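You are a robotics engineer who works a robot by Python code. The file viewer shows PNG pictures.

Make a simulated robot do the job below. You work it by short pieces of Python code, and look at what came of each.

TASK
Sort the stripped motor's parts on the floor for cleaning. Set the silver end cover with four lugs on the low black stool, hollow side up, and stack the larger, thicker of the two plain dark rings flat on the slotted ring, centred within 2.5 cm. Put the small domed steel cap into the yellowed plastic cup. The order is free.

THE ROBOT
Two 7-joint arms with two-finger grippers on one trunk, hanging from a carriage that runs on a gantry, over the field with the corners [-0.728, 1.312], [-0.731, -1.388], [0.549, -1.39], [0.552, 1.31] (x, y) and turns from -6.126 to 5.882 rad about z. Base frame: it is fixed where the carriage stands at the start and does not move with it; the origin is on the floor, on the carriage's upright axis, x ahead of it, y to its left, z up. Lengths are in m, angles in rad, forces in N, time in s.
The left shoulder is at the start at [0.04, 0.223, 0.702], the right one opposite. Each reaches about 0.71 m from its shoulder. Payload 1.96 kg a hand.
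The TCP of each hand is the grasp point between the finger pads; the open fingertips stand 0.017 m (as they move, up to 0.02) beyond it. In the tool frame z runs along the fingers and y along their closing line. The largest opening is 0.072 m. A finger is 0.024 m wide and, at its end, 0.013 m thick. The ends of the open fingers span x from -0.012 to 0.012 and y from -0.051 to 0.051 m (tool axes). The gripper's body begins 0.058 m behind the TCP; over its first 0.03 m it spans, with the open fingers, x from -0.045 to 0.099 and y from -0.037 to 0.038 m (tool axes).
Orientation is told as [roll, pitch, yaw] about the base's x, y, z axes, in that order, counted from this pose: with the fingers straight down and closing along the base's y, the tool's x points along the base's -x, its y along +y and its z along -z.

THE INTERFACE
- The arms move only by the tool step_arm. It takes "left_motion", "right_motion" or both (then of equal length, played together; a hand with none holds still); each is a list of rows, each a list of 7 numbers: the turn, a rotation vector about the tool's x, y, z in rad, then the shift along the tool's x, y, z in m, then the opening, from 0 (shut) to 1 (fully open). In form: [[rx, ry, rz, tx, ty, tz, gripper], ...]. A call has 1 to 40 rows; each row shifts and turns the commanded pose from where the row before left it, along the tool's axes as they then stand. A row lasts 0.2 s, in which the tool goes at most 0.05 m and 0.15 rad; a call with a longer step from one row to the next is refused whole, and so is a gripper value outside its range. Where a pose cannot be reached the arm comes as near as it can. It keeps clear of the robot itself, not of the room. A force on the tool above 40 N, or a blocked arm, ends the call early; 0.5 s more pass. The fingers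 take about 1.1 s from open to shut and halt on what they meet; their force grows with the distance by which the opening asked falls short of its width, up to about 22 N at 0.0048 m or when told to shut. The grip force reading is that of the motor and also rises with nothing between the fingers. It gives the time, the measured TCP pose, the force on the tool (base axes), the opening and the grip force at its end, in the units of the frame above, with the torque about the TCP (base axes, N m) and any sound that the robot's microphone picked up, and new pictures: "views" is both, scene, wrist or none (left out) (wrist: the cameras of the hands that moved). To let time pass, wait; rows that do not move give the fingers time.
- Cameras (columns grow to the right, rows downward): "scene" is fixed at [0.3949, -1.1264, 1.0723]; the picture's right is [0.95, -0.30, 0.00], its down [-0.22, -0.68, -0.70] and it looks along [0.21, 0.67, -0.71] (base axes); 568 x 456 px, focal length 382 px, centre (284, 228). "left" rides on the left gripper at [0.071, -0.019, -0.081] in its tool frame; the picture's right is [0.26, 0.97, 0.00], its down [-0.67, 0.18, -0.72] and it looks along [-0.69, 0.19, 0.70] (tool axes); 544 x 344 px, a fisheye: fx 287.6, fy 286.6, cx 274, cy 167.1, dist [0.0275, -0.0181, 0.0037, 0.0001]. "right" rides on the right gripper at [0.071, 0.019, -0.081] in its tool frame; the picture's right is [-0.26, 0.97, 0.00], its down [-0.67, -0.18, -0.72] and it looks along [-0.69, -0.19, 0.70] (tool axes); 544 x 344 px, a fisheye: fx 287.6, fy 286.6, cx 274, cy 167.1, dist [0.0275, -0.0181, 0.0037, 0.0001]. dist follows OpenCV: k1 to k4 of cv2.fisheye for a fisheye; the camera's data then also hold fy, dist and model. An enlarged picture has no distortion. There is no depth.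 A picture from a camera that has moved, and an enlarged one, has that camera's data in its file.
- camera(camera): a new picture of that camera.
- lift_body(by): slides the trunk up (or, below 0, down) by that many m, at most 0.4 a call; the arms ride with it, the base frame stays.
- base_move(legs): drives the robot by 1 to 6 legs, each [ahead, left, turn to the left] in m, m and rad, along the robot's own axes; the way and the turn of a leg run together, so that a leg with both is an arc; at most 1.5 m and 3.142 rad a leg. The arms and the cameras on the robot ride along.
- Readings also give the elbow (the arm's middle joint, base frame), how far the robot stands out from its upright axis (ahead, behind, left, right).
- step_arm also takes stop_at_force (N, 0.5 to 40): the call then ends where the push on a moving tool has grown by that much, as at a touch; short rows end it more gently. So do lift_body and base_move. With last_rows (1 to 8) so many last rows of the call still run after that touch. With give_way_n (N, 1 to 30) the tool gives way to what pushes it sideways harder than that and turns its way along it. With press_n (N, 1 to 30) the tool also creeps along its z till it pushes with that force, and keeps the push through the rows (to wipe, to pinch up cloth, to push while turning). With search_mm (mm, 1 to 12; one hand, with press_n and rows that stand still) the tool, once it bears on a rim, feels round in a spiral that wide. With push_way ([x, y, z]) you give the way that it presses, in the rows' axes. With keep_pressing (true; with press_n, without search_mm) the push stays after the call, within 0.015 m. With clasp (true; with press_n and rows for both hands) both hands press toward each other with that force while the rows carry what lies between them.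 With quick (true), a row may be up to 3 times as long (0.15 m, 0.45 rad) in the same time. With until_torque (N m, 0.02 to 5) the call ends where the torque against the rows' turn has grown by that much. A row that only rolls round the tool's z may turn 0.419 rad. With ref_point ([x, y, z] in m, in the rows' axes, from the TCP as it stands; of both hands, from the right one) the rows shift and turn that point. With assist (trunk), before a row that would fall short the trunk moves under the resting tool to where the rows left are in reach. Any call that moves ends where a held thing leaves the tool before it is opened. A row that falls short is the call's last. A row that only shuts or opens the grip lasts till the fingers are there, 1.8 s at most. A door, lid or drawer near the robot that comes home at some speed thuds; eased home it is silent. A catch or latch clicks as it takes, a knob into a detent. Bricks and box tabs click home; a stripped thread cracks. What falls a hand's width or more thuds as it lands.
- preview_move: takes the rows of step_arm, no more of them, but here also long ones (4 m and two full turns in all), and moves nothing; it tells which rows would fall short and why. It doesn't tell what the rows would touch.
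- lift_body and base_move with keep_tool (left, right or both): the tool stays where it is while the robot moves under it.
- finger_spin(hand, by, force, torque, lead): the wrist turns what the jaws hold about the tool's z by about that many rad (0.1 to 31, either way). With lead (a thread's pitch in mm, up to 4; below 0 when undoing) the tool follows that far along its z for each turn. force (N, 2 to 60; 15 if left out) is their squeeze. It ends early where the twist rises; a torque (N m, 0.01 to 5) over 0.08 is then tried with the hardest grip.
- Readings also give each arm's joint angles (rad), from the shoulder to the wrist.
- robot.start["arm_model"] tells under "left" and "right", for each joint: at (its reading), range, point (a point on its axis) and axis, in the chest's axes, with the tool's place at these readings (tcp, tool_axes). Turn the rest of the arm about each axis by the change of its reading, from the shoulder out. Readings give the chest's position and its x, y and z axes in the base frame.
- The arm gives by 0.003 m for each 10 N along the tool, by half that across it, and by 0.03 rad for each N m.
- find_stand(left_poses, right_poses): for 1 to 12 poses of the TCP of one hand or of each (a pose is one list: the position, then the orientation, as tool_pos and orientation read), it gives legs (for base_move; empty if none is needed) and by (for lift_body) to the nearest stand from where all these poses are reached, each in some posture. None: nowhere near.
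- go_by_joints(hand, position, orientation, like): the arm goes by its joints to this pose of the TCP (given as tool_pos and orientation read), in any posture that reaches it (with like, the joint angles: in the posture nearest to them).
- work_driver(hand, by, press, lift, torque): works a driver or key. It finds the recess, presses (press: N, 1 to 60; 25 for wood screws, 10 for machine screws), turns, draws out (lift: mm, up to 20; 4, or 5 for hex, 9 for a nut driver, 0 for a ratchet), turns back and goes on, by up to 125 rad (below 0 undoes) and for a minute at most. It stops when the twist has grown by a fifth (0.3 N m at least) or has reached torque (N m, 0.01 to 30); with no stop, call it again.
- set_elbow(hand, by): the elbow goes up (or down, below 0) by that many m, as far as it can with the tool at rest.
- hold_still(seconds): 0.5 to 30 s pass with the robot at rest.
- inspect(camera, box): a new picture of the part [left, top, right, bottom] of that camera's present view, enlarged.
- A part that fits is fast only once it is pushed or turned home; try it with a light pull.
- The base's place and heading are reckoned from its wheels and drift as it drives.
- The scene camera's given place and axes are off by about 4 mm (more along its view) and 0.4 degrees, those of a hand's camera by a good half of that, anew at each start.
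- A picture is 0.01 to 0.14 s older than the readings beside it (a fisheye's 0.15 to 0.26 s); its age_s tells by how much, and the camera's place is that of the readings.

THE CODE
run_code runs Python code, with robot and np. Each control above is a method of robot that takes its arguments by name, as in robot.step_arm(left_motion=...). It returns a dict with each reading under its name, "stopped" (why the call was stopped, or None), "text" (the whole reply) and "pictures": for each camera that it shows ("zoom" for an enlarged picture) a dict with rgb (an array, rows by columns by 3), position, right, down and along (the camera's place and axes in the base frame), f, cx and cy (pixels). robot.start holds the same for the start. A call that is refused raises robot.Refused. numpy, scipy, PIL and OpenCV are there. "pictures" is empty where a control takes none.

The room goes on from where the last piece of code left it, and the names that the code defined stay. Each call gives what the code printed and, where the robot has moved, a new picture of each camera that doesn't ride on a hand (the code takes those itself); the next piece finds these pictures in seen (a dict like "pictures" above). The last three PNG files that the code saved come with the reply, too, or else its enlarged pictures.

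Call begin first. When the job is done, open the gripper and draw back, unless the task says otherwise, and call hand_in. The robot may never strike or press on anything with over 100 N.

Request:
begin()

```text
The code runs in /workdir/runs/start0.
t: 0.0
left_tool_pos: [0.3792, 0.1528, 0.4435]
left_orientation: [-0.002, -0.001, -0.001]
left_contact_force: [0.7, -0.6, -0.2]
left_torque: [0.01, 0.01, 0.0]
left_finger_gap: 0.0718
left_finger_force: 0.1
left_joint angles: [2.286, -0.016, 0.278, 1.887, 0.216, -0.408, 0.108]
left_elbow: [0.2566, 0.2089, 0.8548]
right_tool_pos: [0.3735, -0.203, 0.3851]
right_orientation: [0.001, 0.001, 0.0]
right_contact_force: [0.1, 0.1, 0.0]
right_torque: [0.01, 0.02, 0.04]
right_finger_gap: 0.0719
right_finger_force: 0.0
right_joint angles: [2.128, -0.047, 0.033, 1.866, 0.003, -0.262, 0.056]
right_elbow: [0.2744, -0.2092, 0.817]
trunk travel left (down, up): [-0.025, 0.815]
robot x, y, heading: [-0.0003, -0.0001, 0.001]
stands out: [0.426, 0.094, 0.275, 0.276]
chest position: [-0.0003, 0.0004, 0.702]
chest axes: [[1.0, 0.0, 0.0], [0.0, 1.0, 0.0], [0.0, 0.0, 1.0]]
at 0 s; pictures: scene
```

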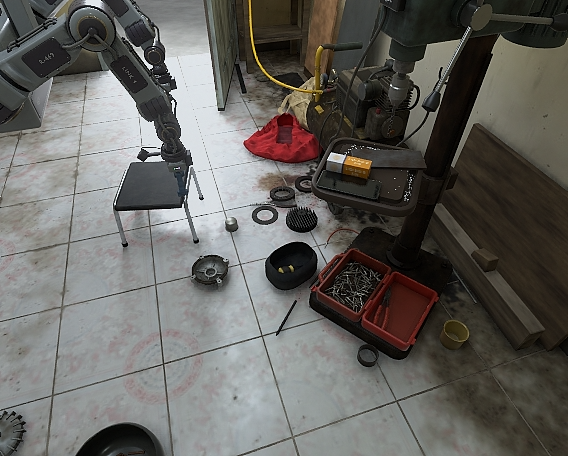

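```python
import json
from PIL import Image
print({k:v for k,v in robot.start.items() if k not in('pictures','text')})
p=robot.start['pictures']['scene']
print({k:v for k,v in p.items() if k!='rgb'})
r=robot.inspect(camera='scene',box=[215,165,335,250])
r=robot.inspect(camera='scene',box=[100,140,260,300])
r=robot.inspect(camera='scene',box=[330,280,490,400])
print(r['text'])
```

```text
{'stopped': None, 't': 0.0, 'left_tool_pos': [0.3792, 0.1528, 0.4435], 'left_orientation': [-0.002, -0.001, -0.001], 'left_contact_force': [0.7, -0.6, -0.2], 'left_torque': [0.01, 0.01, 0.0], 'left_finger_gap': 0.0718, 'left_finger_force': 0.1, 'left_joint angles': [2.286, -0.016, 0.278, 1.887, 0.216, -0.408, 0.108], 'left_elbow': [0.2566, 0.2089, 0.8548], 'right_tool_pos': [0.3735, -0.203, 0.3851], 'right_orientation': [0.001, 0.001, 0.0], 'right_contact_force': [0.1, 0.1, 0.0], 'right_torque': [0.01, 0.02, 0.04], 'right_finger_gap': 0.0719, 'right_finger_force': 0.0, 'right_joint angles': [2.128, -0.047, 0.033, 1.866, 0.003, -0.262, 0.056], 'right_elbow': [0.2744, -0.2092, 0.817], 'trunk travel left (down, up)': [-0.025, 0.815], 'robot x, y, heading': [-0.0003, -0.0001, 0.001], 'stands out': [0.426, 0.094, 0.275, 0.276], 'chest position': [-0.0003, 0.0004, 0.702], 'chest axes': [[1.0, 0.0, 0.0], [0.0, 1.0, 0.0], [0.0, 0.0, 1.0]], 'arm_model': {'left': {'at': [2.28621, -0.01536, 0.27751, 1.88722, 0.21642, -0.40771, 0.10891], 'range': [[-1.15192, 2.96706], [-0.40143, 2.56563], [-2.56563, 2.56563], [0.03491, 2.51327], [-1.46608, 1.46608], [-2.00713, 2.00713], [-3.00197, 3.00197]], 'point': [[0.04, 0.1579, 0.0], [0.04, 0.2227, 0.0], [0.099, 0.2215, 0.0513], [0.2541, 0.2111, 0.1507], [0.3532, 0.1562, -0.0212], [0.3805, 0.1532, -0.0849], [0.3805, 0.1532, -0.1399]], 'axis': [[0.0, -1.0, 0.0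], [-0.6559, 0.0, 0.7548], [-0.7548, 0.0153, -0.6558], [0.1908, 0.9616, -0.1971], [0.9126, -0.0998, 0.3965], [-0.1088, -0.9941, 0.0], [0.0001, 0.0, 1.0]], 'slides': [False, False, False, False, False, False, False], 'tcp': [0.3805, 0.1532, -0.2579], 'tool_axes': [[-1.0, 0.0, 0.0001], [0.0, 1.0, 0.0], [-0.0001, 0.0, -1.0]]}, 'right': {'at': [2.12703, -0.04712, 0.03299, 1.86488, 0.00332, -0.26162, 0.05655], 'range': [[-1.15192, 2.96706], [-0.40143, 2.56563], [-2.56563, 2.56563], [0.03491, 2.51327], [-1.46608, 1.46608], [-2.00713, 2.00713], [-3.00197, 3.00197]], 'point': [[0.04, -0.1579, 0.0], [0.04, -0.2227, 0.0], [0.1063, -0.219, 0.0413], [0.2757, -0.2095, 0.1139], [0.3551, -0.2043, -0.076], [0.373, -0.2033, -0.1431], [0.373, -0.2033, -0.1981]], 'axis': [[0.0, -1.0, 0.0], [0.528, 0.0, -0.8492], [0.8483, 0.0471, 0.5274], [-0.0574, 0.9983, 0.0032], [-0.9645, -0.0546, -0.2585], [0.0566, -0.9984, 0.0], [-0.0001, 0.0, -1.0]], 'slides': [False, False, False, False, False, False, False], 'tcp': [0.373, -0.2033, -0.3161], 'tool_axes': [[-1.0, -0.0001, 0.0001], [-0.0001, 1.0, 0.0], [-0.0001, 0.0, -1.0]]}}}
{'position': array([ 0.3949, -1.1264,  1.0723]), 'right': array([ 0.9531, -0.3026,  0.    ]), 'down': array([-0.2151, -0.6775, -0.7033]), 'along': array([ 0.2129,  0.6704, -0.7108]), 'f': 382.3, 'cx': 284.0, 'cy': 228.0, 'age_s': 0.094}
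3.55 times; it has an f, cx and cy of its own
at 0 s; pictures: 002_zoom.png, 003_zoom.png, 004_zoom.png
```

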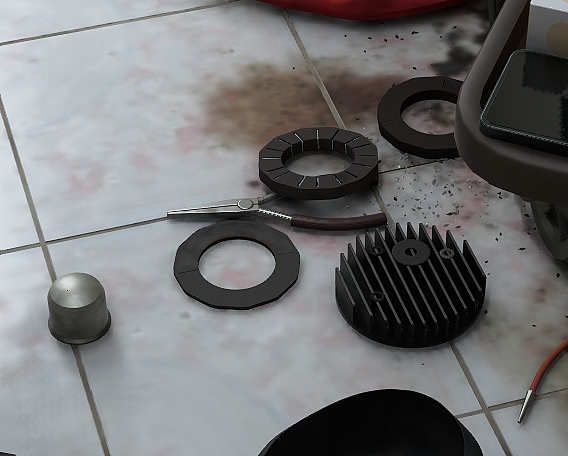

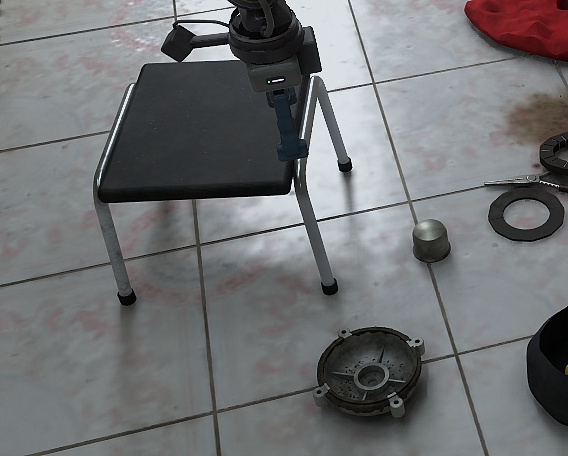

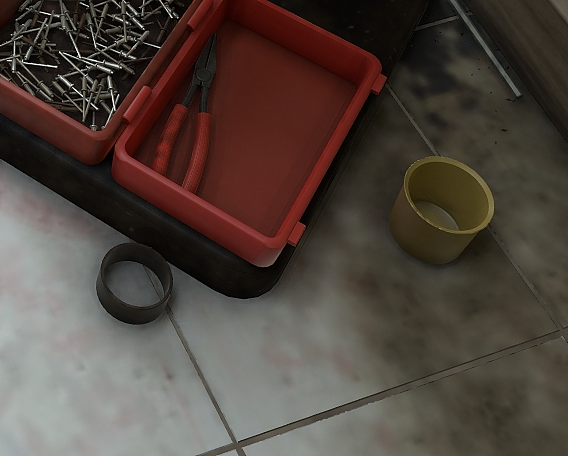

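```python
import cv2
from scipy.spatial.transform import Rotation as Rot
def ray(p,u,v):
    if 'dist' in p and p.get('model','fisheye') and p.get('dist') is not None:
        K=np.array([[p['f'],0,p['cx']],[0,p.get('fy',p['f']),p['cy']],[0,0,1]])
        x,y=cv2.fisheye.undistortPoints(np.array([[[u,v]]],float),K,np.array(p['dist'],float))[0,0]
    else:
        x=(u-p['cx'])/p['f'];y=(v-p['cy'])/p['f']
    d=x*np.array(p['right'])+y*np.array(p['down'])+np.array(p['along'])
    return np.array(p['position']),d/np.linalg.norm(d)
def bp(p,u,v,z=0):
    o,d=ray(p,u,v); return o+d*(z-o[2])/d[2]
def proj(p,X):
    X=np.atleast_2d(X)-np.array(p['position'])
    c=np.stack([X@p['right'],X@p['down'],X@p['along']],1)
    if p.get('dist') is not None:
        K=np.array([[p['f'],0,p['cx']],[0,p.get('fy',p['f']),p['cy']],[0,0,1]])
        return cv2.fisheye.distortPoints((c[:,:2]/c[:,2:]).reshape(-1,1,2),K,np.array(p['dist'],float))[:,0]
    return c[:,:2]/c[:,2:]*p['f']+[p['cx'],p['cy']]
S=robot.start['pictures']['scene']
np.set_printoptions(precision=4,suppress=True)
for n,(u,v,z) in dict(cover=(210,270,.02),cap=(231,226,.01),thin=(265,214,.005),slot=(282,192,.02),thick=(307,183,.015),heat=(301,218,.02),cup=(454,338,.01),cuprim=(456,331,.06),tube=(368,355,.01),bowl=(291,265,.04),leg1=(125,245,0),leg2=(196,241,0),leg3=(201,198,0),tray1=(313,180,.45),tray2=(410,215,.45)).items():
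    print(n,bp(S,u,v,z))
for z in (.2,.25,.3):
    print(z,[bp(S,u,v,z) for u,v in [(116,208),(183,206),(189,162),(131,162)]])
L=robot.camera(camera='left')['pictures']['left'];R=robot.camera(camera='right')['pictures']['right']
print({k:v for k,v in L.items() if k!='rgb'})
Image.fromarray(L['rgb']).resize((1088,688)).save('L.png');Image.fromarray(R['rgb']).resize((1088,688)).save('R.png')
Image.fromarray(S['rgb']).resize((1136,912),Image.LANCZOS).save('S.png')
```

```text
cover [ 0.4013 -0.2524  0.02  ]
cap [ 0.5179 -0.0509  0.01  ]
thin [ 0.6651 -0.0198  0.005 ]
slot [0.7674 0.0748 0.02  ]
thick [0.8925 0.1059 0.015 ]
heat [ 0.7914 -0.1011  0.02  ]
cup [ 1.0636 -0.7298  0.01  ]
cuprim [ 1.0513 -0.7309  0.06  ]
tube [ 0.7895 -0.7003  0.01  ]
bowl [ 0.6726 -0.3321  0.04  ]
leg1 [ 0.1159 -0.0193  0.    ]
leg2 [ 0.3748 -0.0799  0.    ]
leg3 [0.4323 0.1645 0.    ]
tray1 [ 0.707  -0.3941  0.45  ]
tray2 [ 0.879  -0.5885  0.45  ]
0.2 [array([ 0.1429, -0.0408,  0.2   ]), array([ 0.3604, -0.0992,  0.2   ]), array([0.4144, 0.1502, 0.2   ]), array([0.2004, 0.2182, 0.2   ])]
0.25 [array([ 0.1574, -0.103 ,  0.25  ]), array([ 0.3624, -0.1581,  0.25  ]), array([0.4133, 0.077 , 0.25  ]), array([0.2116, 0.1411, 0.25  ])]
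0.3 [array([ 0.1718, -0.1653,  0.3   ]), array([ 0.3643, -0.217 ,  0.3   ]), array([0.4122, 0.0039, 0.3   ]), array([0.2227, 0.064 , 0.3   ])]
{'position': array([0.3085, 0.1343, 0.5248]), 'right': array([-0.2624,  0.965 , -0.0005]), 'down': array([0.674 , 0.1836, 0.7156]), 'along': array([ 0.6906,  0.1875, -0.6985]), 'f': 287.6, 'cx': 274.0, 'cy': 167.1, 'fy': 286.6, 'dist': array([ 0.0275, -0.0181,  0.0037,  0.0001]), 'model': 'fisheye', 'age_s': 0.184}
at 0 s; pictures: L.png, R.png, S.png
```

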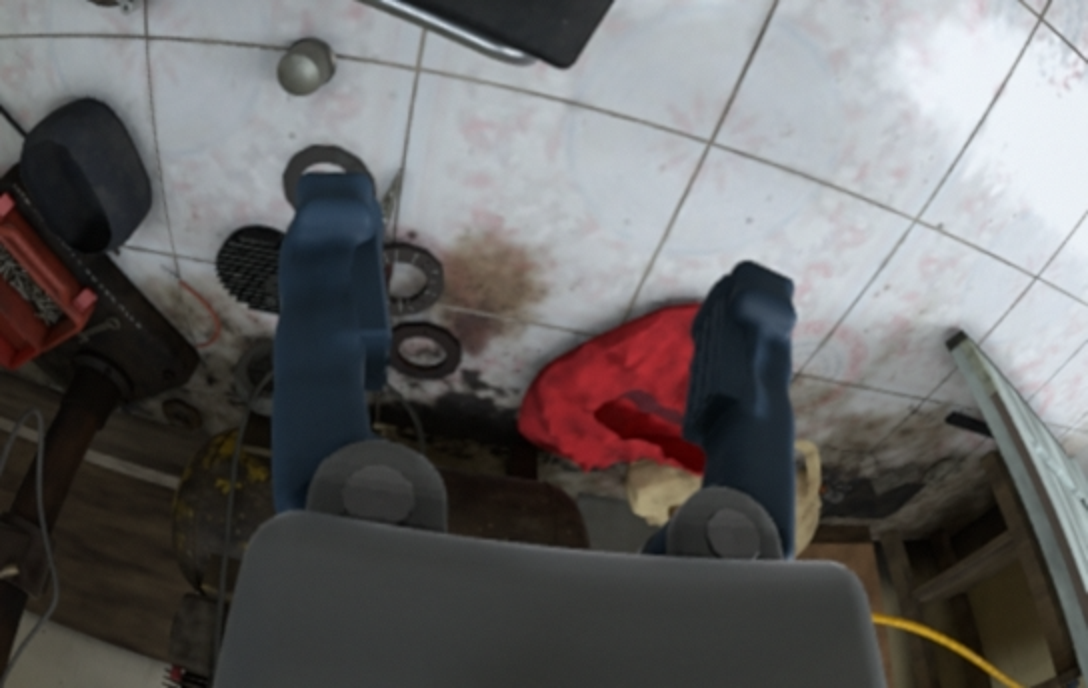

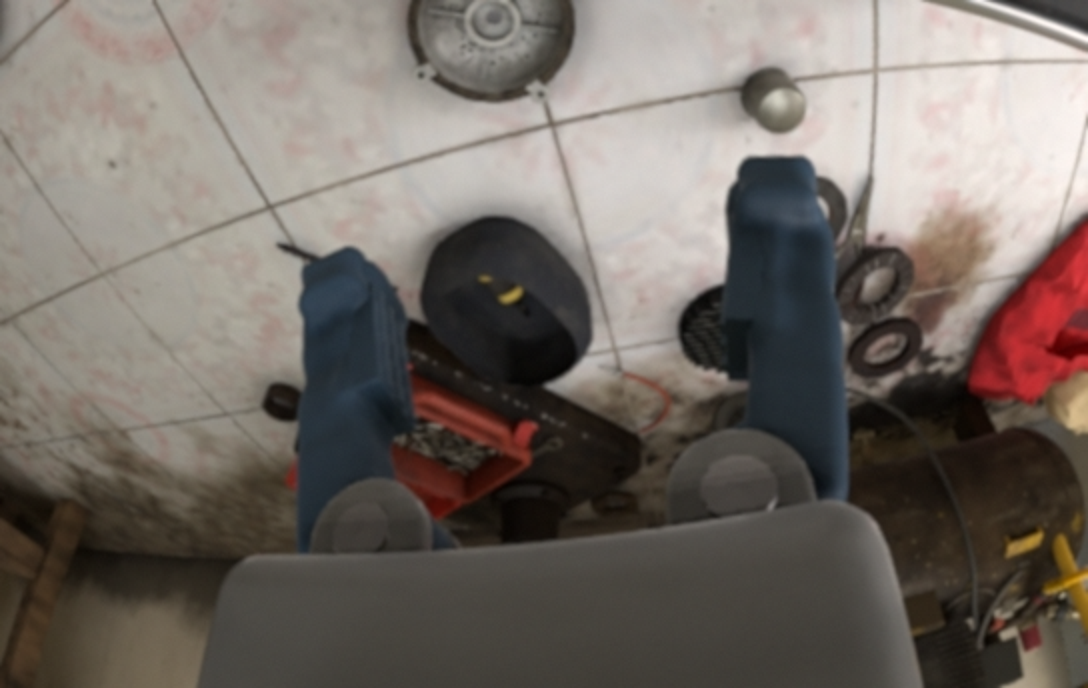

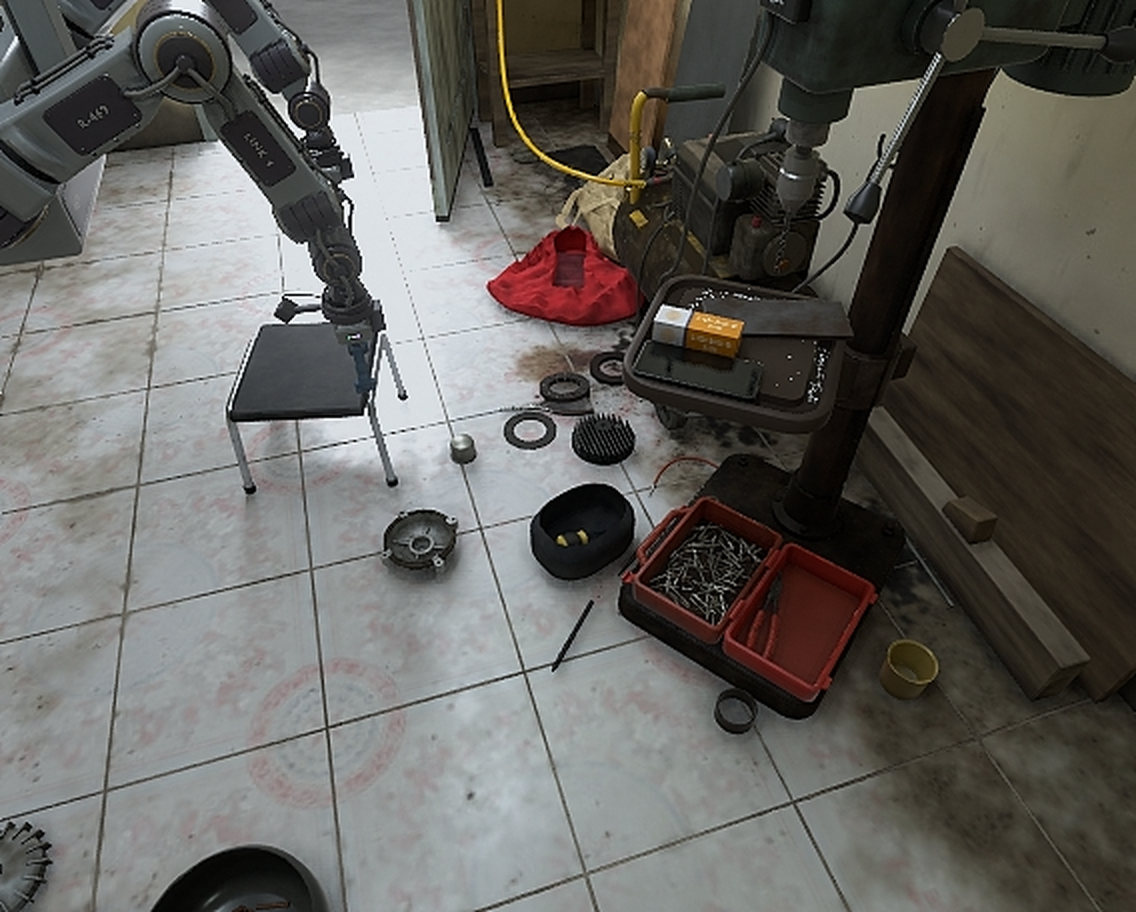

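```python
R0=np.diag([-1.,1,-1])
state=dict(robot.start)
def upd(r):
    for k,v in r.items():
        if k not in('pictures','text'): state[k]=v
    return r
def Rof(o): return Rot.from_euler('xyz',o).as_matrix()@R0
def oof(Rm): return Rot.from_matrix(Rm@R0.T).as_euler('xyz')
def pose(h): return np.array(state[h+'_tool_pos']),Rof(state[h+'_orientation'])
grip={'left':1.0,'right':1.0}
def rows_between(p0,Ra,p1,Rb,g,step=0.04,astep=0.12):
    rv=Rot.from_matrix(Ra.T@Rb).as_rotvec()
    n=int(max(1,np.ceil(np.linalg.norm(p1-p0)/step),np.ceil(np.linalg.norm(rv)/astep)))
    rows=[];Rc=Ra.copy()
    for i in range(n):
        rows.append([*(rv/n),*(Rc.T@(p1-p0)/n),g]); Rc=Rc@Rot.from_rotvec(rv/n).as_matrix()
    return [[float(x) for x in r] for r in rows]
def mkrows(h,p,o=None,g=None,step=0.04,astep=0.12):
    p0,Ra=pose(h)
    Rb=Ra if o is None else (Rof(o) if np.ndim(o)==1 else o)
    return rows_between(p0,Ra,np.array(p,float),Rb,grip[h] if g is None else g,step,astep)
def show(h):
    print(h,'pos',state[h+'_tool_pos'],'ori',state[h+'_orientation'],'F',state[h+'_contact_force'],'T',state[h+'_torque'],'gap',state[h+'_finger_gap'],'gf',state[h+'_finger_force'],'elbow',state[h+'_elbow'],'stopped',state['stopped'])
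def prev(h,p,o=None):
    r=robot.preview_move(**{h+'_motion':mkrows(h,p,o)}); print(r['text']); return r
def move(h,p,o=None,g=None,step=0.04,astep=0.12,hold=0,verbose=False,**kw):
    if g is not None: grip[h]=g
    rows=mkrows(h,p,o,None,step,astep)+[[0,0,0,0,0,0,grip[h]]]*hold
    for i in range(0,len(rows),40):
        r=upd(robot.step_arm(**{h+'_motion':rows[i:i+40]},**kw))
        if r['stopped']: break
    if verbose or r['stopped']: print(r['text'])
    show(h); return r
def setgrip(h,g,hold=2):
    grip[h]=g
    r=upd(robot.step_arm(**{h+'_motion':[[0,0,0,0,0,0,g]]*(1+hold)})); show(h); return r
def cam(c,name=None,sc=2):
    p=robot.camera(camera=c)['pictures'][c]
    if name:
        im=Image.fromarray(p['rgb']); im.resize((im.width*sc,im.height*sc),Image.LANCZOS).save(name+'.png')
    return p
def zoom(c,box,name=None,sc=2):
    p=robot.inspect(camera=c,box=[int(b) for b in box])['pictures']['zoom']
    if name:
        im=Image.fromarray(p['rgb']); im.resize((im.width*sc,im.height*sc),Image.LANCZOS).save(name+'.png')
    return p
def tri(*obs):
    A=np.zeros((3,3));b=np.zeros(3);rs=[]
    for p,u,v in obs:
        o,d=ray(p,u,v);M=np.eye(3)-np.outer(d,d);A+=M;b+=M@o;rs.append((o,M))
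    X=np.linalg.solve(A,b)
    return X,[round(float(np.linalg.norm(M@(X-o))),4) for o,M in rs]
print('stool corner',tri((S,189,162),(L,567/2,68/2)), tri((S,183,206),(L,567/2,68/2)))
print('cap top',tri((S,231,220),(L,298/2,74/2),(R,780/2,107/2)))
for x in (0.05,0.09):
    o,d=ray(S,41,127);print(o+d*(x-o[0])/d[0])
print('column',bp(S,406,262,0.05))
prev('right',[0.27,-0.27,0.25],[0,0.4,0])
```

```text
stool corner (array([0.4173, 0.1757, 0.1839]), [0.0027, 0.0027]) (array([0.4114, 0.1748, 0.0069]), [0.0667, 0.0667])
cap top (array([ 0.5218, -0.0433,  0.0337]), [0.0007, 0.0027, 0.0032])
[ 0.05   -0.0574  0.5335]
[ 0.09   -0.1813  0.596 ]
column [ 1.0531 -0.4475  0.05  ]
every row is in reach
at 0 s; pictures: scene
```

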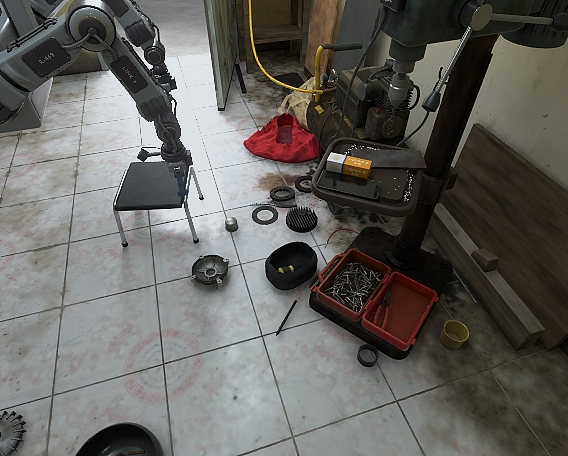

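```python
move('right',[0.36,-0.25,0.2],[0,0.3,0],verbose=True)
R1=cam('right','R')
```

```text
t: 1.6
left_tool_pos: [0.3788, 0.1528, 0.4434]
left_orientation: [-0.002, -0.001, -0.001]
left_contact_force: [0.4, 0.7, 0.8]
left_torque: [-0.01, 0.02, 0.0]
left_finger_gap: 0.0718
left_finger_force: 0.0
left_joint angles: [2.286, -0.016, 0.278, 1.887, 0.216, -0.407, 0.108]
left_elbow: [0.2566, 0.2089, 0.8548]
right_tool_pos: [0.3593, -0.2494, 0.2002]
right_orientation: [-0.002, 0.301, -0.001]
right_contact_force: [0.4, 0.1, 0.2]
right_torque: [-0.01, -0.02, -0.03]
right_finger_gap: 0.0719
right_finger_force: 0.1
right_joint angles: [1.319, 0.051, -0.031, 0.948, -0.037, -0.672, -0.028]
right_elbow: [0.2823, -0.2367, 0.6113]
right joints allow a turn about the tool's z of: [4.189, -4.014]
trunk travel left (down, up): [-0.025, 0.815]
robot x, y, heading: [-0.0003, -0.0001, 0.001]
stands out: [0.453, 0.094, 0.275, 0.302]
chest position: [-0.0006, 0.0004, 0.702]
chest axes: [[1.0, 0.0, -0.0002], [0.0, 1.0, 0.0], [0.0002, 0.0, 1.0]]
right pos [0.3593, -0.2494, 0.2002] ori [-0.002, 0.301, -0.001] F [0.4, 0.1, 0.2] T [-0.01, -0.02, -0.03] gap 0.0719 gf 0.1 elbow [0.2823, -0.2367, 0.6113] stopped None
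at 2 s; pictures: scene, R.png
```

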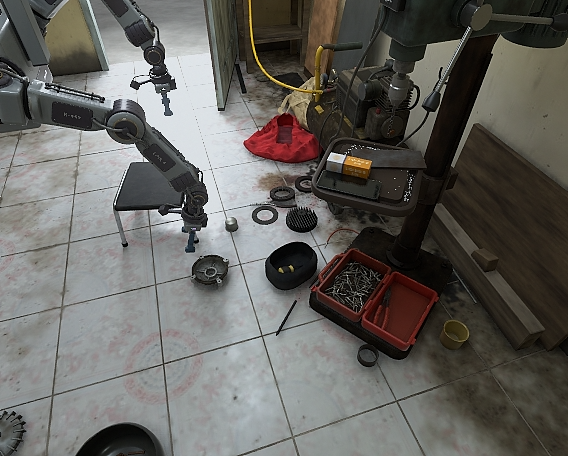

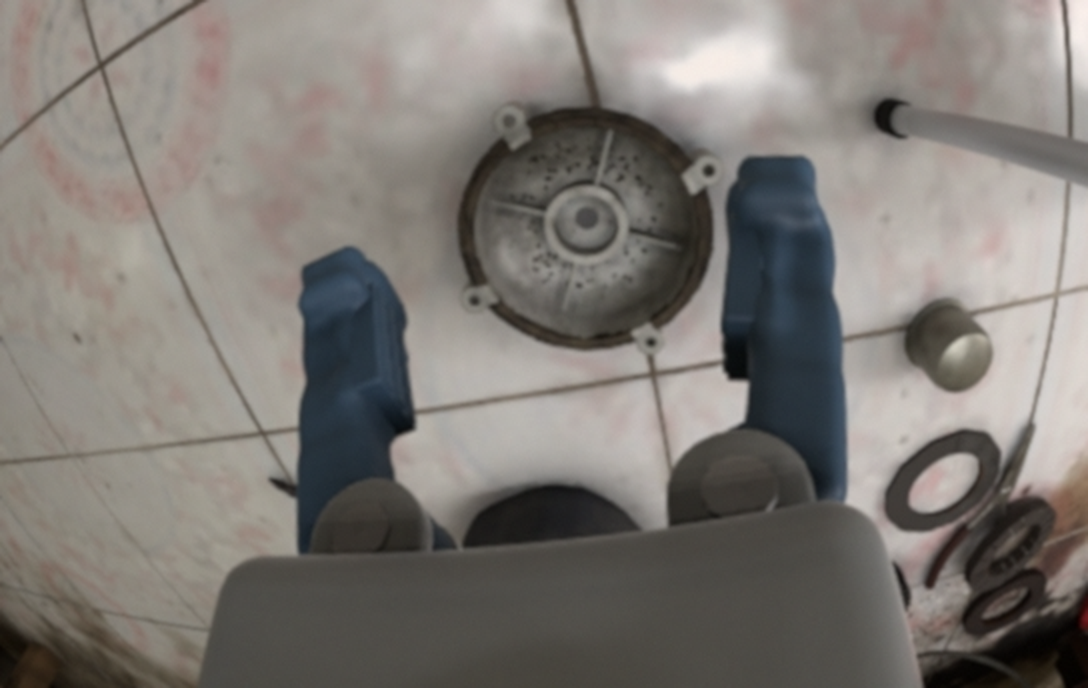

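```python
Z1=zoom('right',[215,40,375,190],'Z1',2)
Z2=zoom('scene',[185,248,235,292],'Z2',2)
print(Z1['rgb'].shape,Z2['rgb'].shape)
```

```text
(544, 544, 3) (456, 568, 3)
at 2 s; pictures: Z1.png, Z2.png
```

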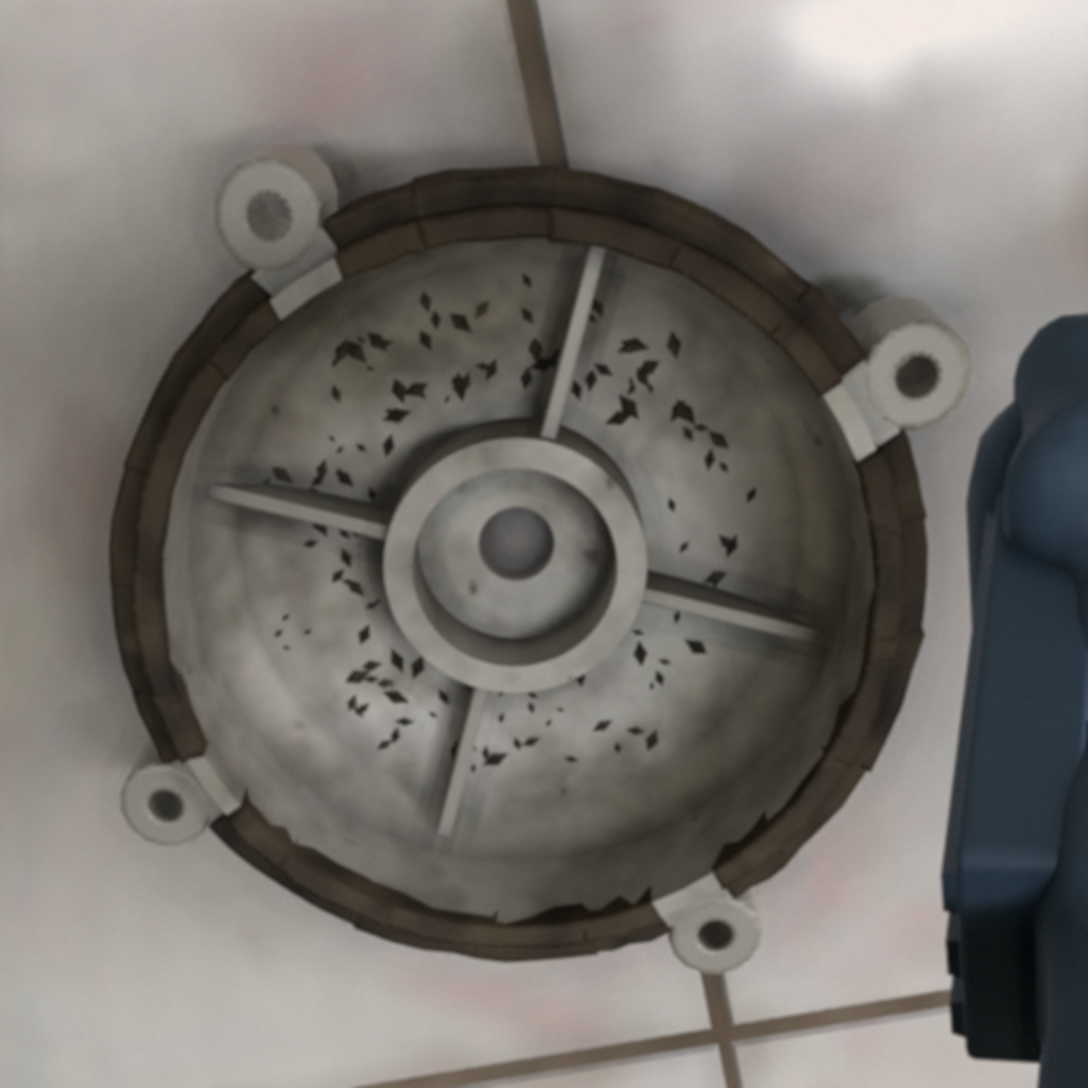

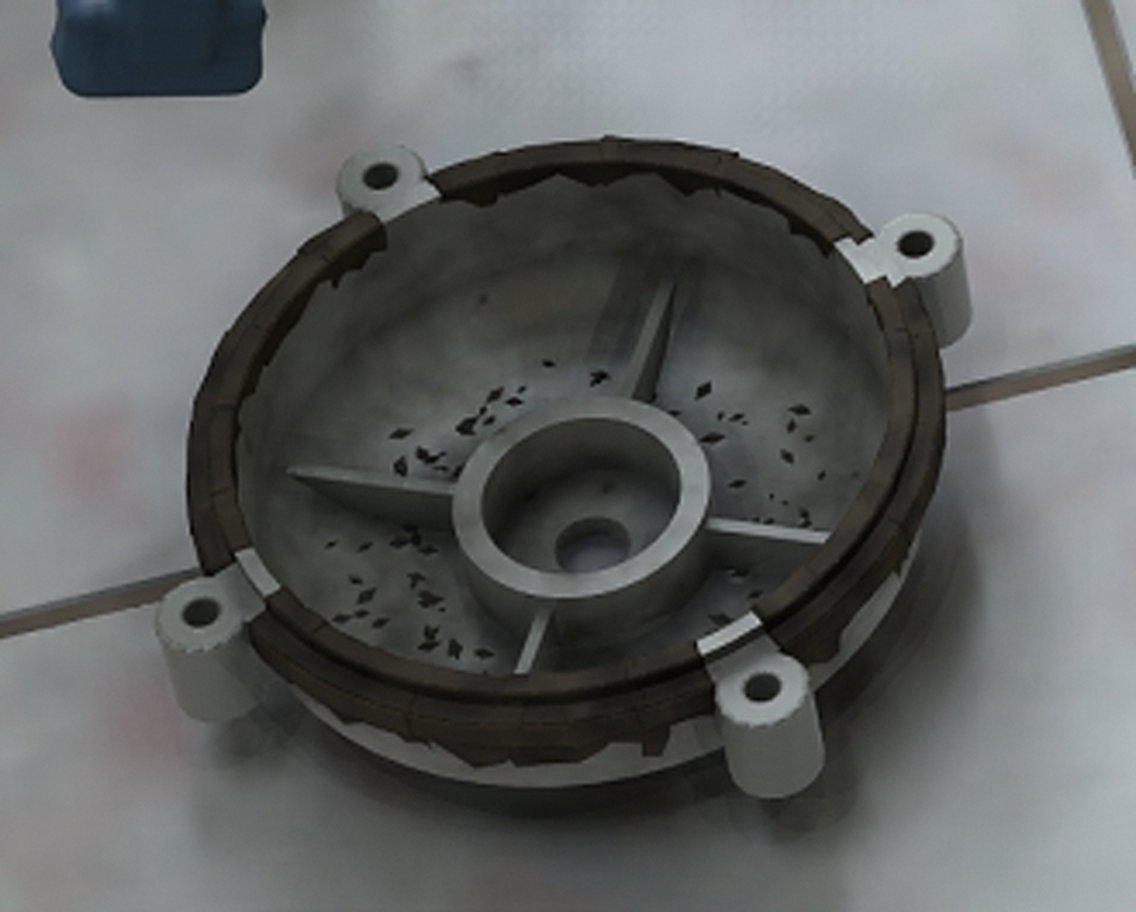

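```python
for n,a,b in [('A',(268,213),(200,612)),('B',(917,375),(380,175)),('C',(715,934),(915,243)),('D',(165,803),(762,687)),('boss',(516,563),(581,497)),('hole',(517,543),(592,548)),('rib-x',(597,250),(290,470)),('rib+y',(812,634),(670,283)),('ribroot-x',(550,435),(452,488)),('ribroot+y',(648,592),(636,397))]:
    print(n,tri((Z1,a[0]/2,a[1]/2),(Z2,b[0]/2,b[1]/2)))
for z in (0.025,0.03):
    print([bp(Z1,u/2,v/2,z) for u,v in [(384,563),(648,563),(516,436),(516,692)]])
```

```text
A (array([ 0.3383, -0.2773,  0.0332]), [0.0, 0.0])
B (array([ 0.3816, -0.1922,  0.0331]), [0.0006, 0.0006])
C (array([ 0.4662, -0.236 ,  0.0347]), [0.0009, 0.0009])
D (array([ 0.4232, -0.3207,  0.0341]), [0.0002, 0.0002])
boss (array([ 0.4023, -0.2562,  0.0135]), [0.0004, 0.0004])
hole (array([ 0.4026, -0.2565,  0.0002]), [0.0008, 0.0008])
rib-x (array([ 0.3568, -0.2336,  0.0113]), [0.001, 0.001])
rib+y (array([ 0.4258, -0.211 ,  0.0103]), [0.0012, 0.0012])
ribroot-x (array([ 0.3825, -0.2465,  0.0124]), [0.001, 0.001])
ribroot+y (array([ 0.4141, -0.2357,  0.0105]), [0.0006, 0.0006])
[array([ 0.3942, -0.2756,  0.025 ]), array([ 0.4037, -0.2348,  0.025 ]), array([ 0.3793, -0.2506,  0.025 ]), array([ 0.4205, -0.2599,  0.025 ])]
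[array([ 0.3927, -0.2748,  0.03  ]), array([ 0.4021, -0.2347,  0.03  ]), array([ 0.3781, -0.2503,  0.03  ]), array([ 0.4185, -0.2594,  0.03  ])]
at 2 s; pictures: none, as the robot has not moved
```

```python
C0=np.array([0.4023,-0.2565])
for u,v,z in [(122,475,.033),(147,478,.036),(177,485,.036),(921,640,.033),(893,640,.036),(868,635,.036)]:
    X=bp(Z1,u/2,v/2,z);print(X,np.linalg.norm(X[:2]-C0),np.degrees(np.arctan2(*(X[:2]-C0)[::-1])))
def onaxis(p,u,v,xy):
    o,d=ray(p,u,v);t=(np.array(xy)-o[:2])@d[:2]/(d[:2]@d[:2]);return o+t*d
for uv in [(435,185),(478,40)]: print(onaxis(S,*uv,(1.053,-0.4475)))
r=upd(robot.base_move(legs=[[0.2,-0.06,0]],keep_tool='right'));print(r['text'])
r=upd(robot.lift_body(by=-0.02,keep_tool='right'));print(r['text'])
R2=cam('right','R');L2=cam('left','L')
```

```text
[ 0.3692 -0.3101  0.033 ] 0.0630048473351104 -121.72836536903756
[ 0.3699 -0.3056  0.036 ] 0.05884419736534983 -123.45769289265772
[ 0.3719 -0.3014  0.036 ] 0.054228231822714655 -124.03772820847105
[ 0.4228 -0.196   0.033 ] 0.0638601530800038 71.30737302643148
[ 0.4206 -0.2005  0.036 ] 0.05890900242957627 71.91437905828336
[ 0.4189 -0.2041  0.036 ] 0.05500444725711618 72.39370830124935
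[ 1.0561 -0.4506  0.3915]
[ 1.0439 -0.4389  0.7771]
t: 6.4
left_tool_pos: [0.5819, 0.0953, 0.445]
left_orientation: [-0.002, -0.001, 0.001]
left_contact_force: [-0.2, -0.1, 0.1]
left_torque: [-0.05, 0.0, 0.0]
left_finger_gap: 0.0718
left_finger_force: 0.0
left_joint angles: [2.286, -0.016, 0.278, 1.887, 0.216, -0.408, 0.108]
left_elbow: [0.4559, 0.1531, 0.8556]
right_tool_pos: [0.3609, -0.2501, 0.2013]
right_orientation: [-0.001, 0.297, 0.0]
right_contact_force: [0.3, 0.4, 0.0]
right_torque: [-0.02, 0.01, 0.02]
right_finger_gap: 0.0719
right_finger_force: 0.1
right_joint angles: [1.389, -0.082, 0.059, 1.785, 0.051, 0.099, 0.094]
right_elbow: [0.493, -0.2591, 0.6297]
trunk travel left (down, up): [-0.025, 0.815]
robot x, y, heading: [0.2008, -0.0579, 0.003]
stands out: [0.425, 0.094, 0.275, 0.278]
chest position: [0.2011, -0.0606, 0.7013]
chest axes: [[1.0, 0.0015, -0.0002], [-0.0015, 1.0, 0.0], [0.0002, 0.0, 1.0]]
t: 7.4
left_tool_pos: [0.5823, 0.0944, 0.4242]
left_orientation: [-0.002, -0.001, 0.001]
left_contact_force: [-0.4, 0.4, -0.2]
left_torque: [0.02, 0.01, -0.01]
left_finger_gap: 0.0718
left_finger_force: 0.0
left_joint angles: [2.278, -0.016, 0.276, 1.885, 0.216, -0.403, 0.108]
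left_elbow: [0.4575, 0.1524, 0.8317]
right_tool_pos: [0.3617, -0.2496, 0.1984]
right_orientation: [-0.001, 0.297, 0.0]
right_contact_force: [-0.6, 1.2, 0.1]
right_torque: [0.02, -0.01, -0.01]
right_finger_gap: 0.0719
right_finger_force: 0.0
right_joint angles: [1.454, -0.08, 0.066, 1.866, 0.052, 0.115, 0.098]
right_elbow: [0.4947, -0.2577, 0.6272]
trunk travel left (down, up): [-0.005, 0.835]
robot x, y, heading: [0.2009, -0.0579, 0.003]
stands out: [0.426, 0.094, 0.275, 0.277]
chest position: [0.2016, -0.0592, 0.685]
chest axes: [[1.0, 0.0015, 0.0], [-0.0015, 1.0, 0.0], [0.0, 0.0, 1.0]]
at 7 s; pictures: scene, R.png, L.png
```

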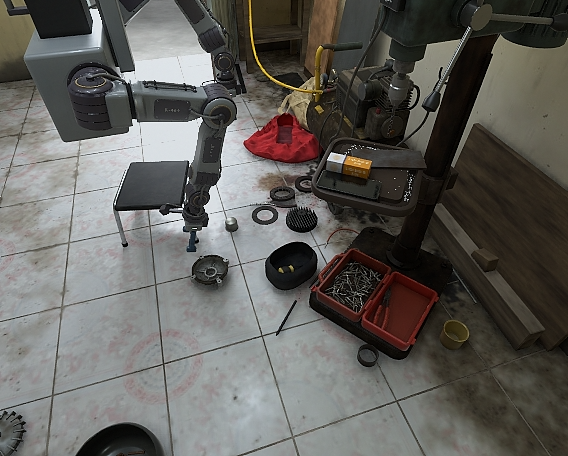

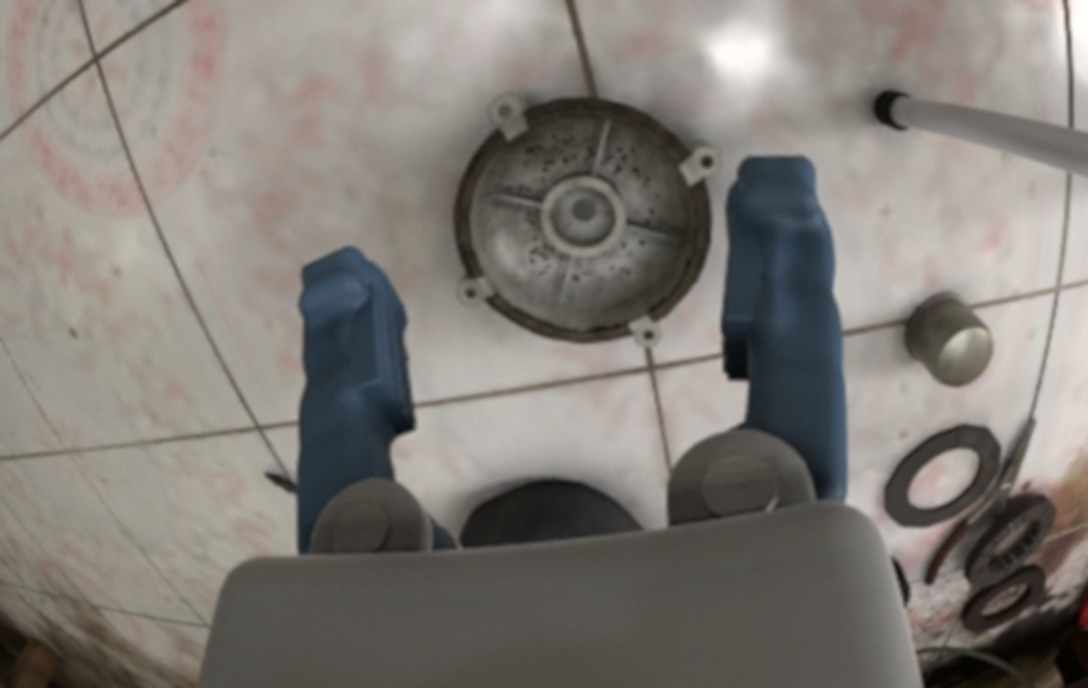

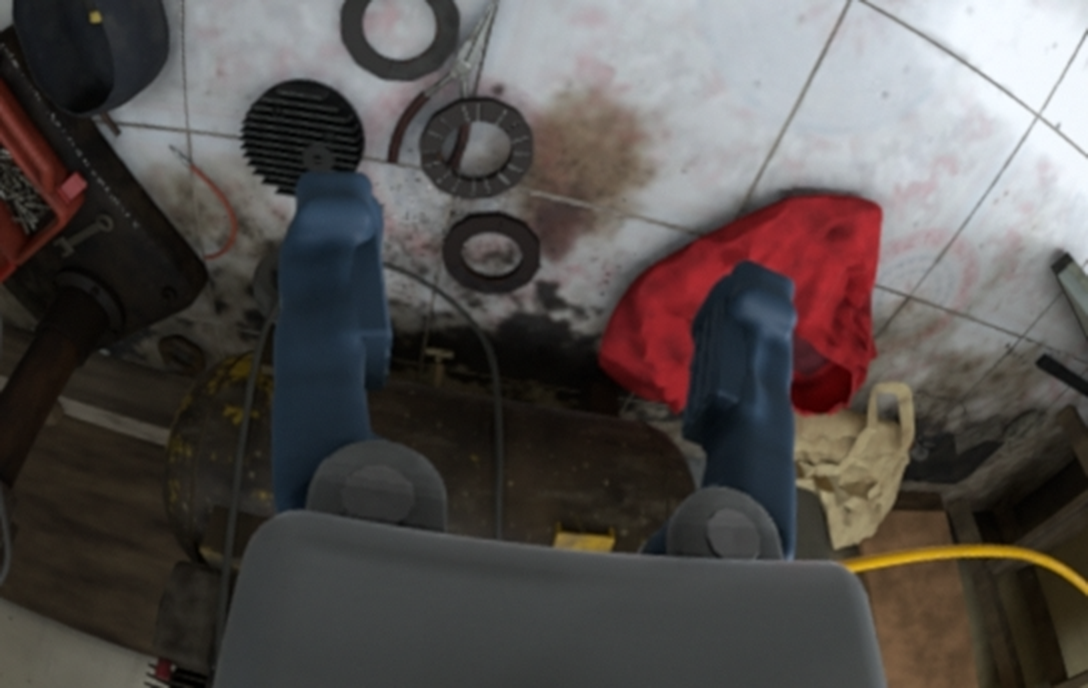

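```python
ZL=zoom('left',[160,0,310,150],'ZL',2)
print(bp(R2,583/2,214/2,0.0135))
a=np.radians(243)
G=C0+0.0585*np.array([np.cos(a),np.sin(a)])
yawc=np.radians(-27)
move('right',[*G,0.085],[0,0,yawc],g=0.5,hold=2)
R3=cam('right','R')
```

```text
[ 0.3988 -0.2573  0.0135]
right pos [0.3736, -0.3076, 0.0863] ori [-0.003, 0.001, -0.469] F [0.5, 0.2, -0.2] T [0.01, -0.03, 0.0] gap 0.0359 gf 0.0 elbow [0.4472, -0.3162, 0.5206] stopped None
at 9 s; pictures: scene, ZL.png, R.png
```

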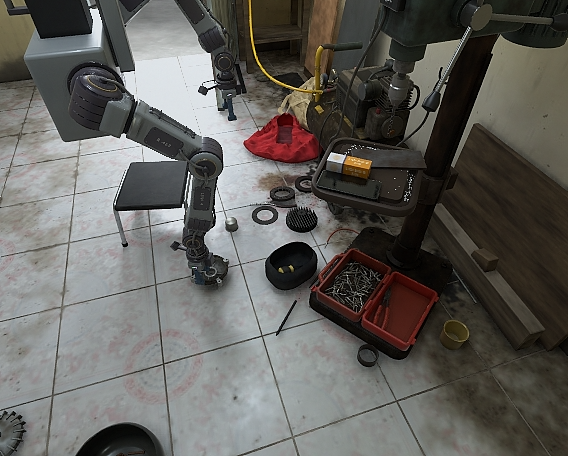

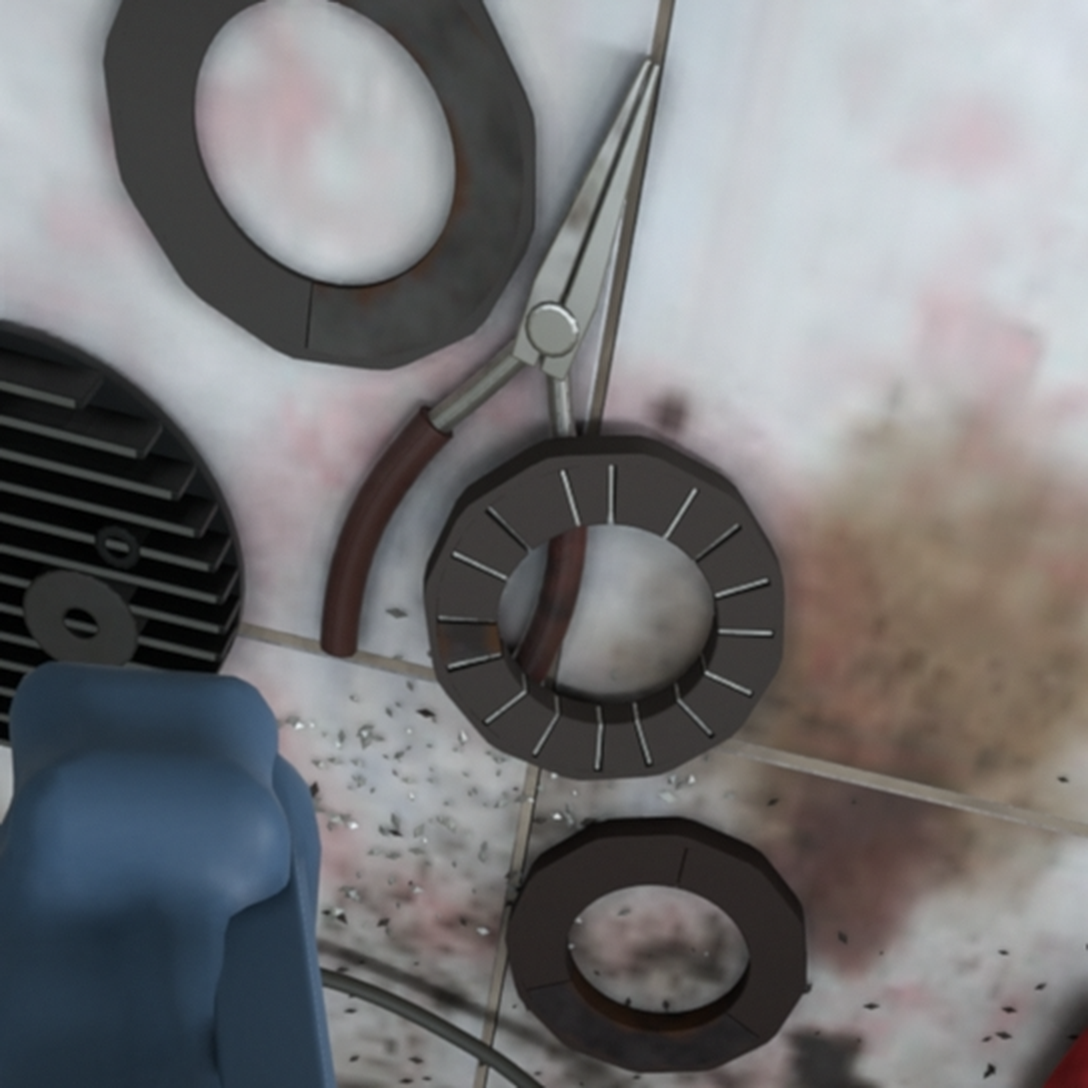

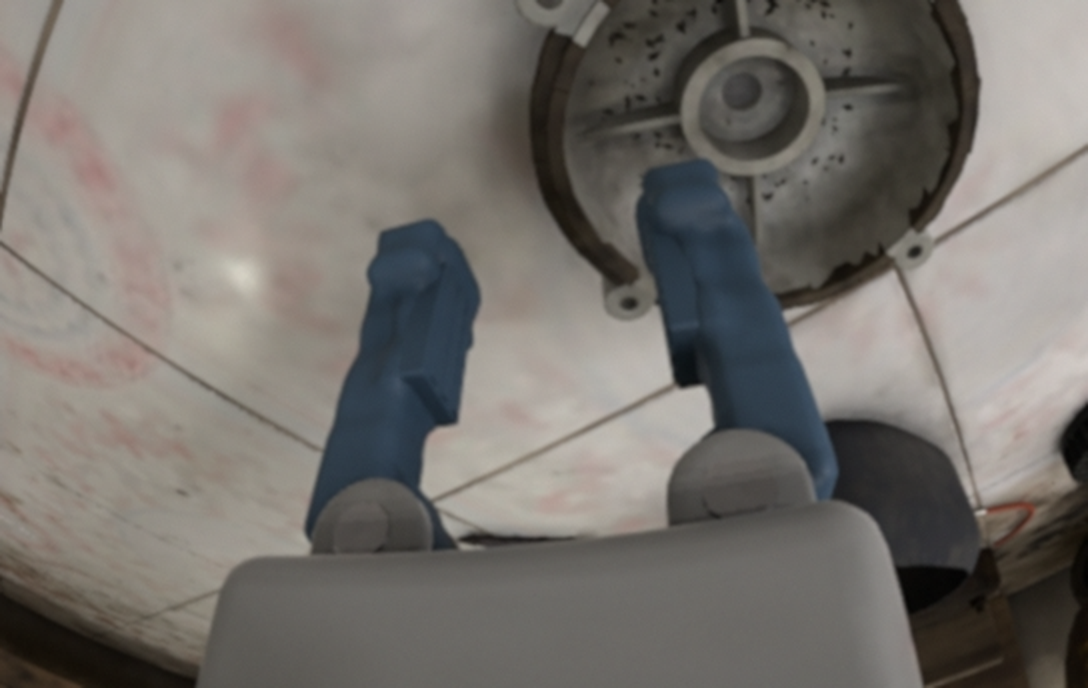

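```python
for n,u,v,z in [('boss',752,105,.0135),('D',626,302,.034),('C',913,251,.034),('rim in',566,140,.036),('rim out',530,140,.033)]:
    print(n,bp(R3,u/2,v/2,z))
print(tri((R3,626/2,302/2),(R2,471/2,291/2)),tri((R3,913/2,251/2),(R2,648/2,333/2)),tri((R3,752/2,105/2),(R2,583/2,214/2)))
p,Rm=pose('right')
print(proj(R3,[p,[*p[:2],0.036],[*G,0.036]])*2)
```

```text
boss [ 0.4043 -0.2557  0.0135]
D [ 0.426  -0.3222  0.034 ]
C [ 0.4716 -0.2344  0.034 ]
rim in [ 0.3696 -0.2986  0.036 ]
rim out [ 0.3646 -0.3065  0.033 ]
(array([ 0.4141, -0.3155,  0.0488]), [0.0004, 0.0004]) (array([ 0.4557, -0.2366,  0.0479]), [0.0002, 0.0002]) (array([ 0.3929, -0.2557,  0.0337]), [0.0003, 0.0003])
[[549.8877 298.6342]
 [550.1518 170.2999]
 [552.7099 177.7458]]
at 9 s; pictures: none, as the robot has not moved
```

```python
p,Rm=pose('right')
move('right',[0.3742,-0.3066,0.038],[0,0,yawc],g=0.42,step=0.01,hold=2,stop_at_force=5)
R4=cam('right','R')
```

```text
right pos [0.3759, -0.3077, 0.0386] ori [-0.003, 0.003, -0.469] F [0.1, -0.8, 1.0] T [-0.03, -0.01, 0.0] gap 0.03 gf 0.0 elbow [0.4088, -0.3096, 0.484] stopped None
at 12 s; pictures: scene, R.png
```

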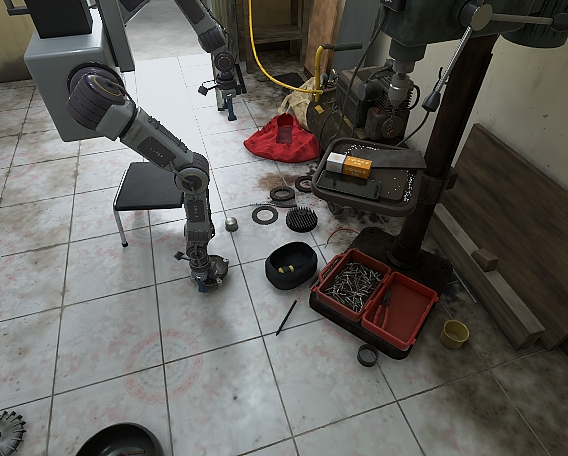

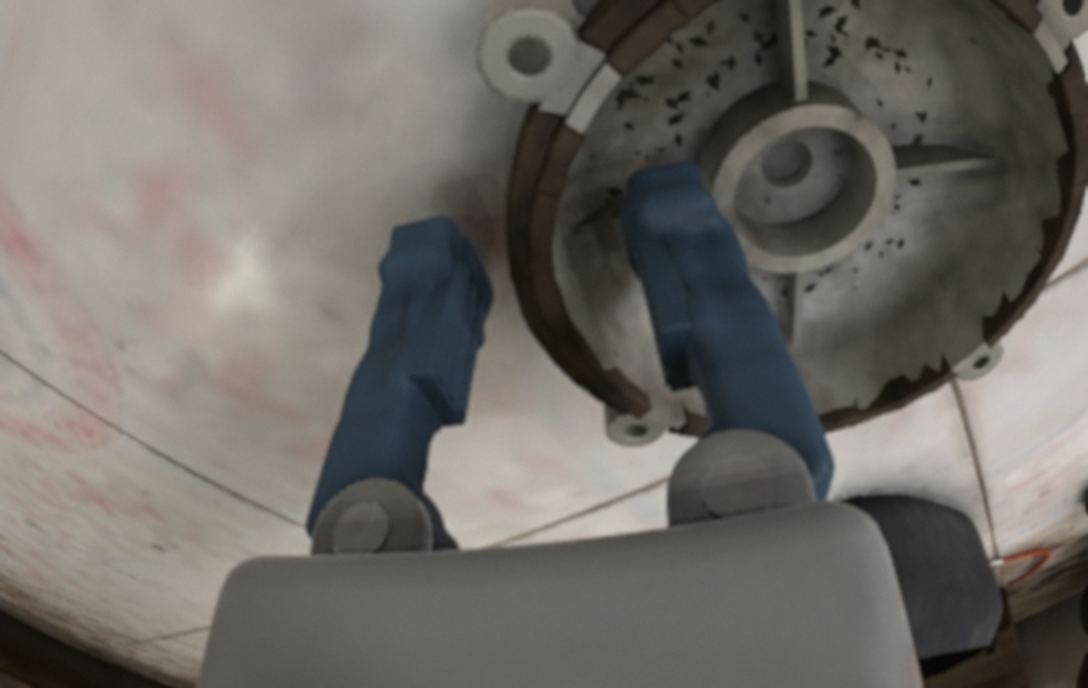

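```python
print(tri((R3,626/2,302/2),(R4,636/2,430/2)),tri((R3,913/2,251/2),(R4,982/2,361/2)),tri((R3,752/2,105/2),(R4,805/2,187/2)))
print(tri((R3,582/2,135/2),(R4,577/2,226/2)),tri((R3,741/2,91/2),(R4,786/2,162/2)))
p,Rm=pose('right')
for u,v,z in [(555,260,.04),(512,270,.037),(520,180,.037),(562,180,.04)]:
    X=bp(R4,u/2,v/2,z);print(Rm.T@(X-p))
```

```text
(array([ 0.4263, -0.3233,  0.0331]), [0.0009, 0.0009]) (array([ 0.4752, -0.2342,  0.0309]), [0.0003, 0.0003]) (array([ 0.4101, -0.2562,  0.003 ]), [0.0006, 0.0006])
(array([ 0.3804, -0.3031,  0.0102]), [0.0016, 0.0016]) (array([ 0.4121, -0.2566, -0.013 ]), [0.0008, 0.0008])
[ 0.013   0.0031 -0.0014]
[ 0.0105 -0.0057  0.0016]
[0.0284 0.0013 0.0017]
[ 0.0283  0.0083 -0.0013]
at 12 s; pictures: none, as the robot has not moved
```

```python
p,Rm=pose('right')
move('right',[p[0],p[1],0.0345],step=0.004,hold=2,stop_at_force=4)
setgrip('right',0.2)
setgrip('right',0.0)
R5=cam('right','R5')
p,Rm=pose('right'); pgrasp=p.copy()
move('right',p+[0,0,0.04],step=0.01,hold=3)
R6=cam('right','R6')
zoom('scene',[175,230,245,300],'Z',1)
```

```text
right pos [0.3767, -0.3075, 0.0345] ori [-0.003, 0.001, -0.469] F [-0.1, -0.3, -0.8] T [-0.02, 0.04, -0.01] gap 0.03 gf 0.1 elbow [0.4054, -0.306, 0.4801] stopped None
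right pos [0.3767, -0.3074, 0.0345] ori [0.004, 0.002, -0.47] F [0.0, 1.4, -0.3] T [0.0, 0.03, 0.05] gap 0.014 gf 0.1 elbow [0.4041, -0.3106, 0.4805] stopped None
right pos [0.3768, -0.3071, 0.0343] ori [0.004, 0.002, -0.47] F [0.2, 0.9, 0.3] T [-0.03, -0.01, -0.02] gap 0.0047 gf 20.2 elbow [0.4041, -0.3106, 0.4805] stopped None
right pos [0.3743, -0.3065, 0.0735] ori [0.002, 0.002, -0.469] F [0.2, -0.1, -2.6] T [-0.12, 0.03, 0.0] gap 0.0051 gf 20.9 elbow [0.4371, -0.3147, 0.5152] stopped None
at 17 s; pictures: scene, R5.png, R6.png, Z.png
```

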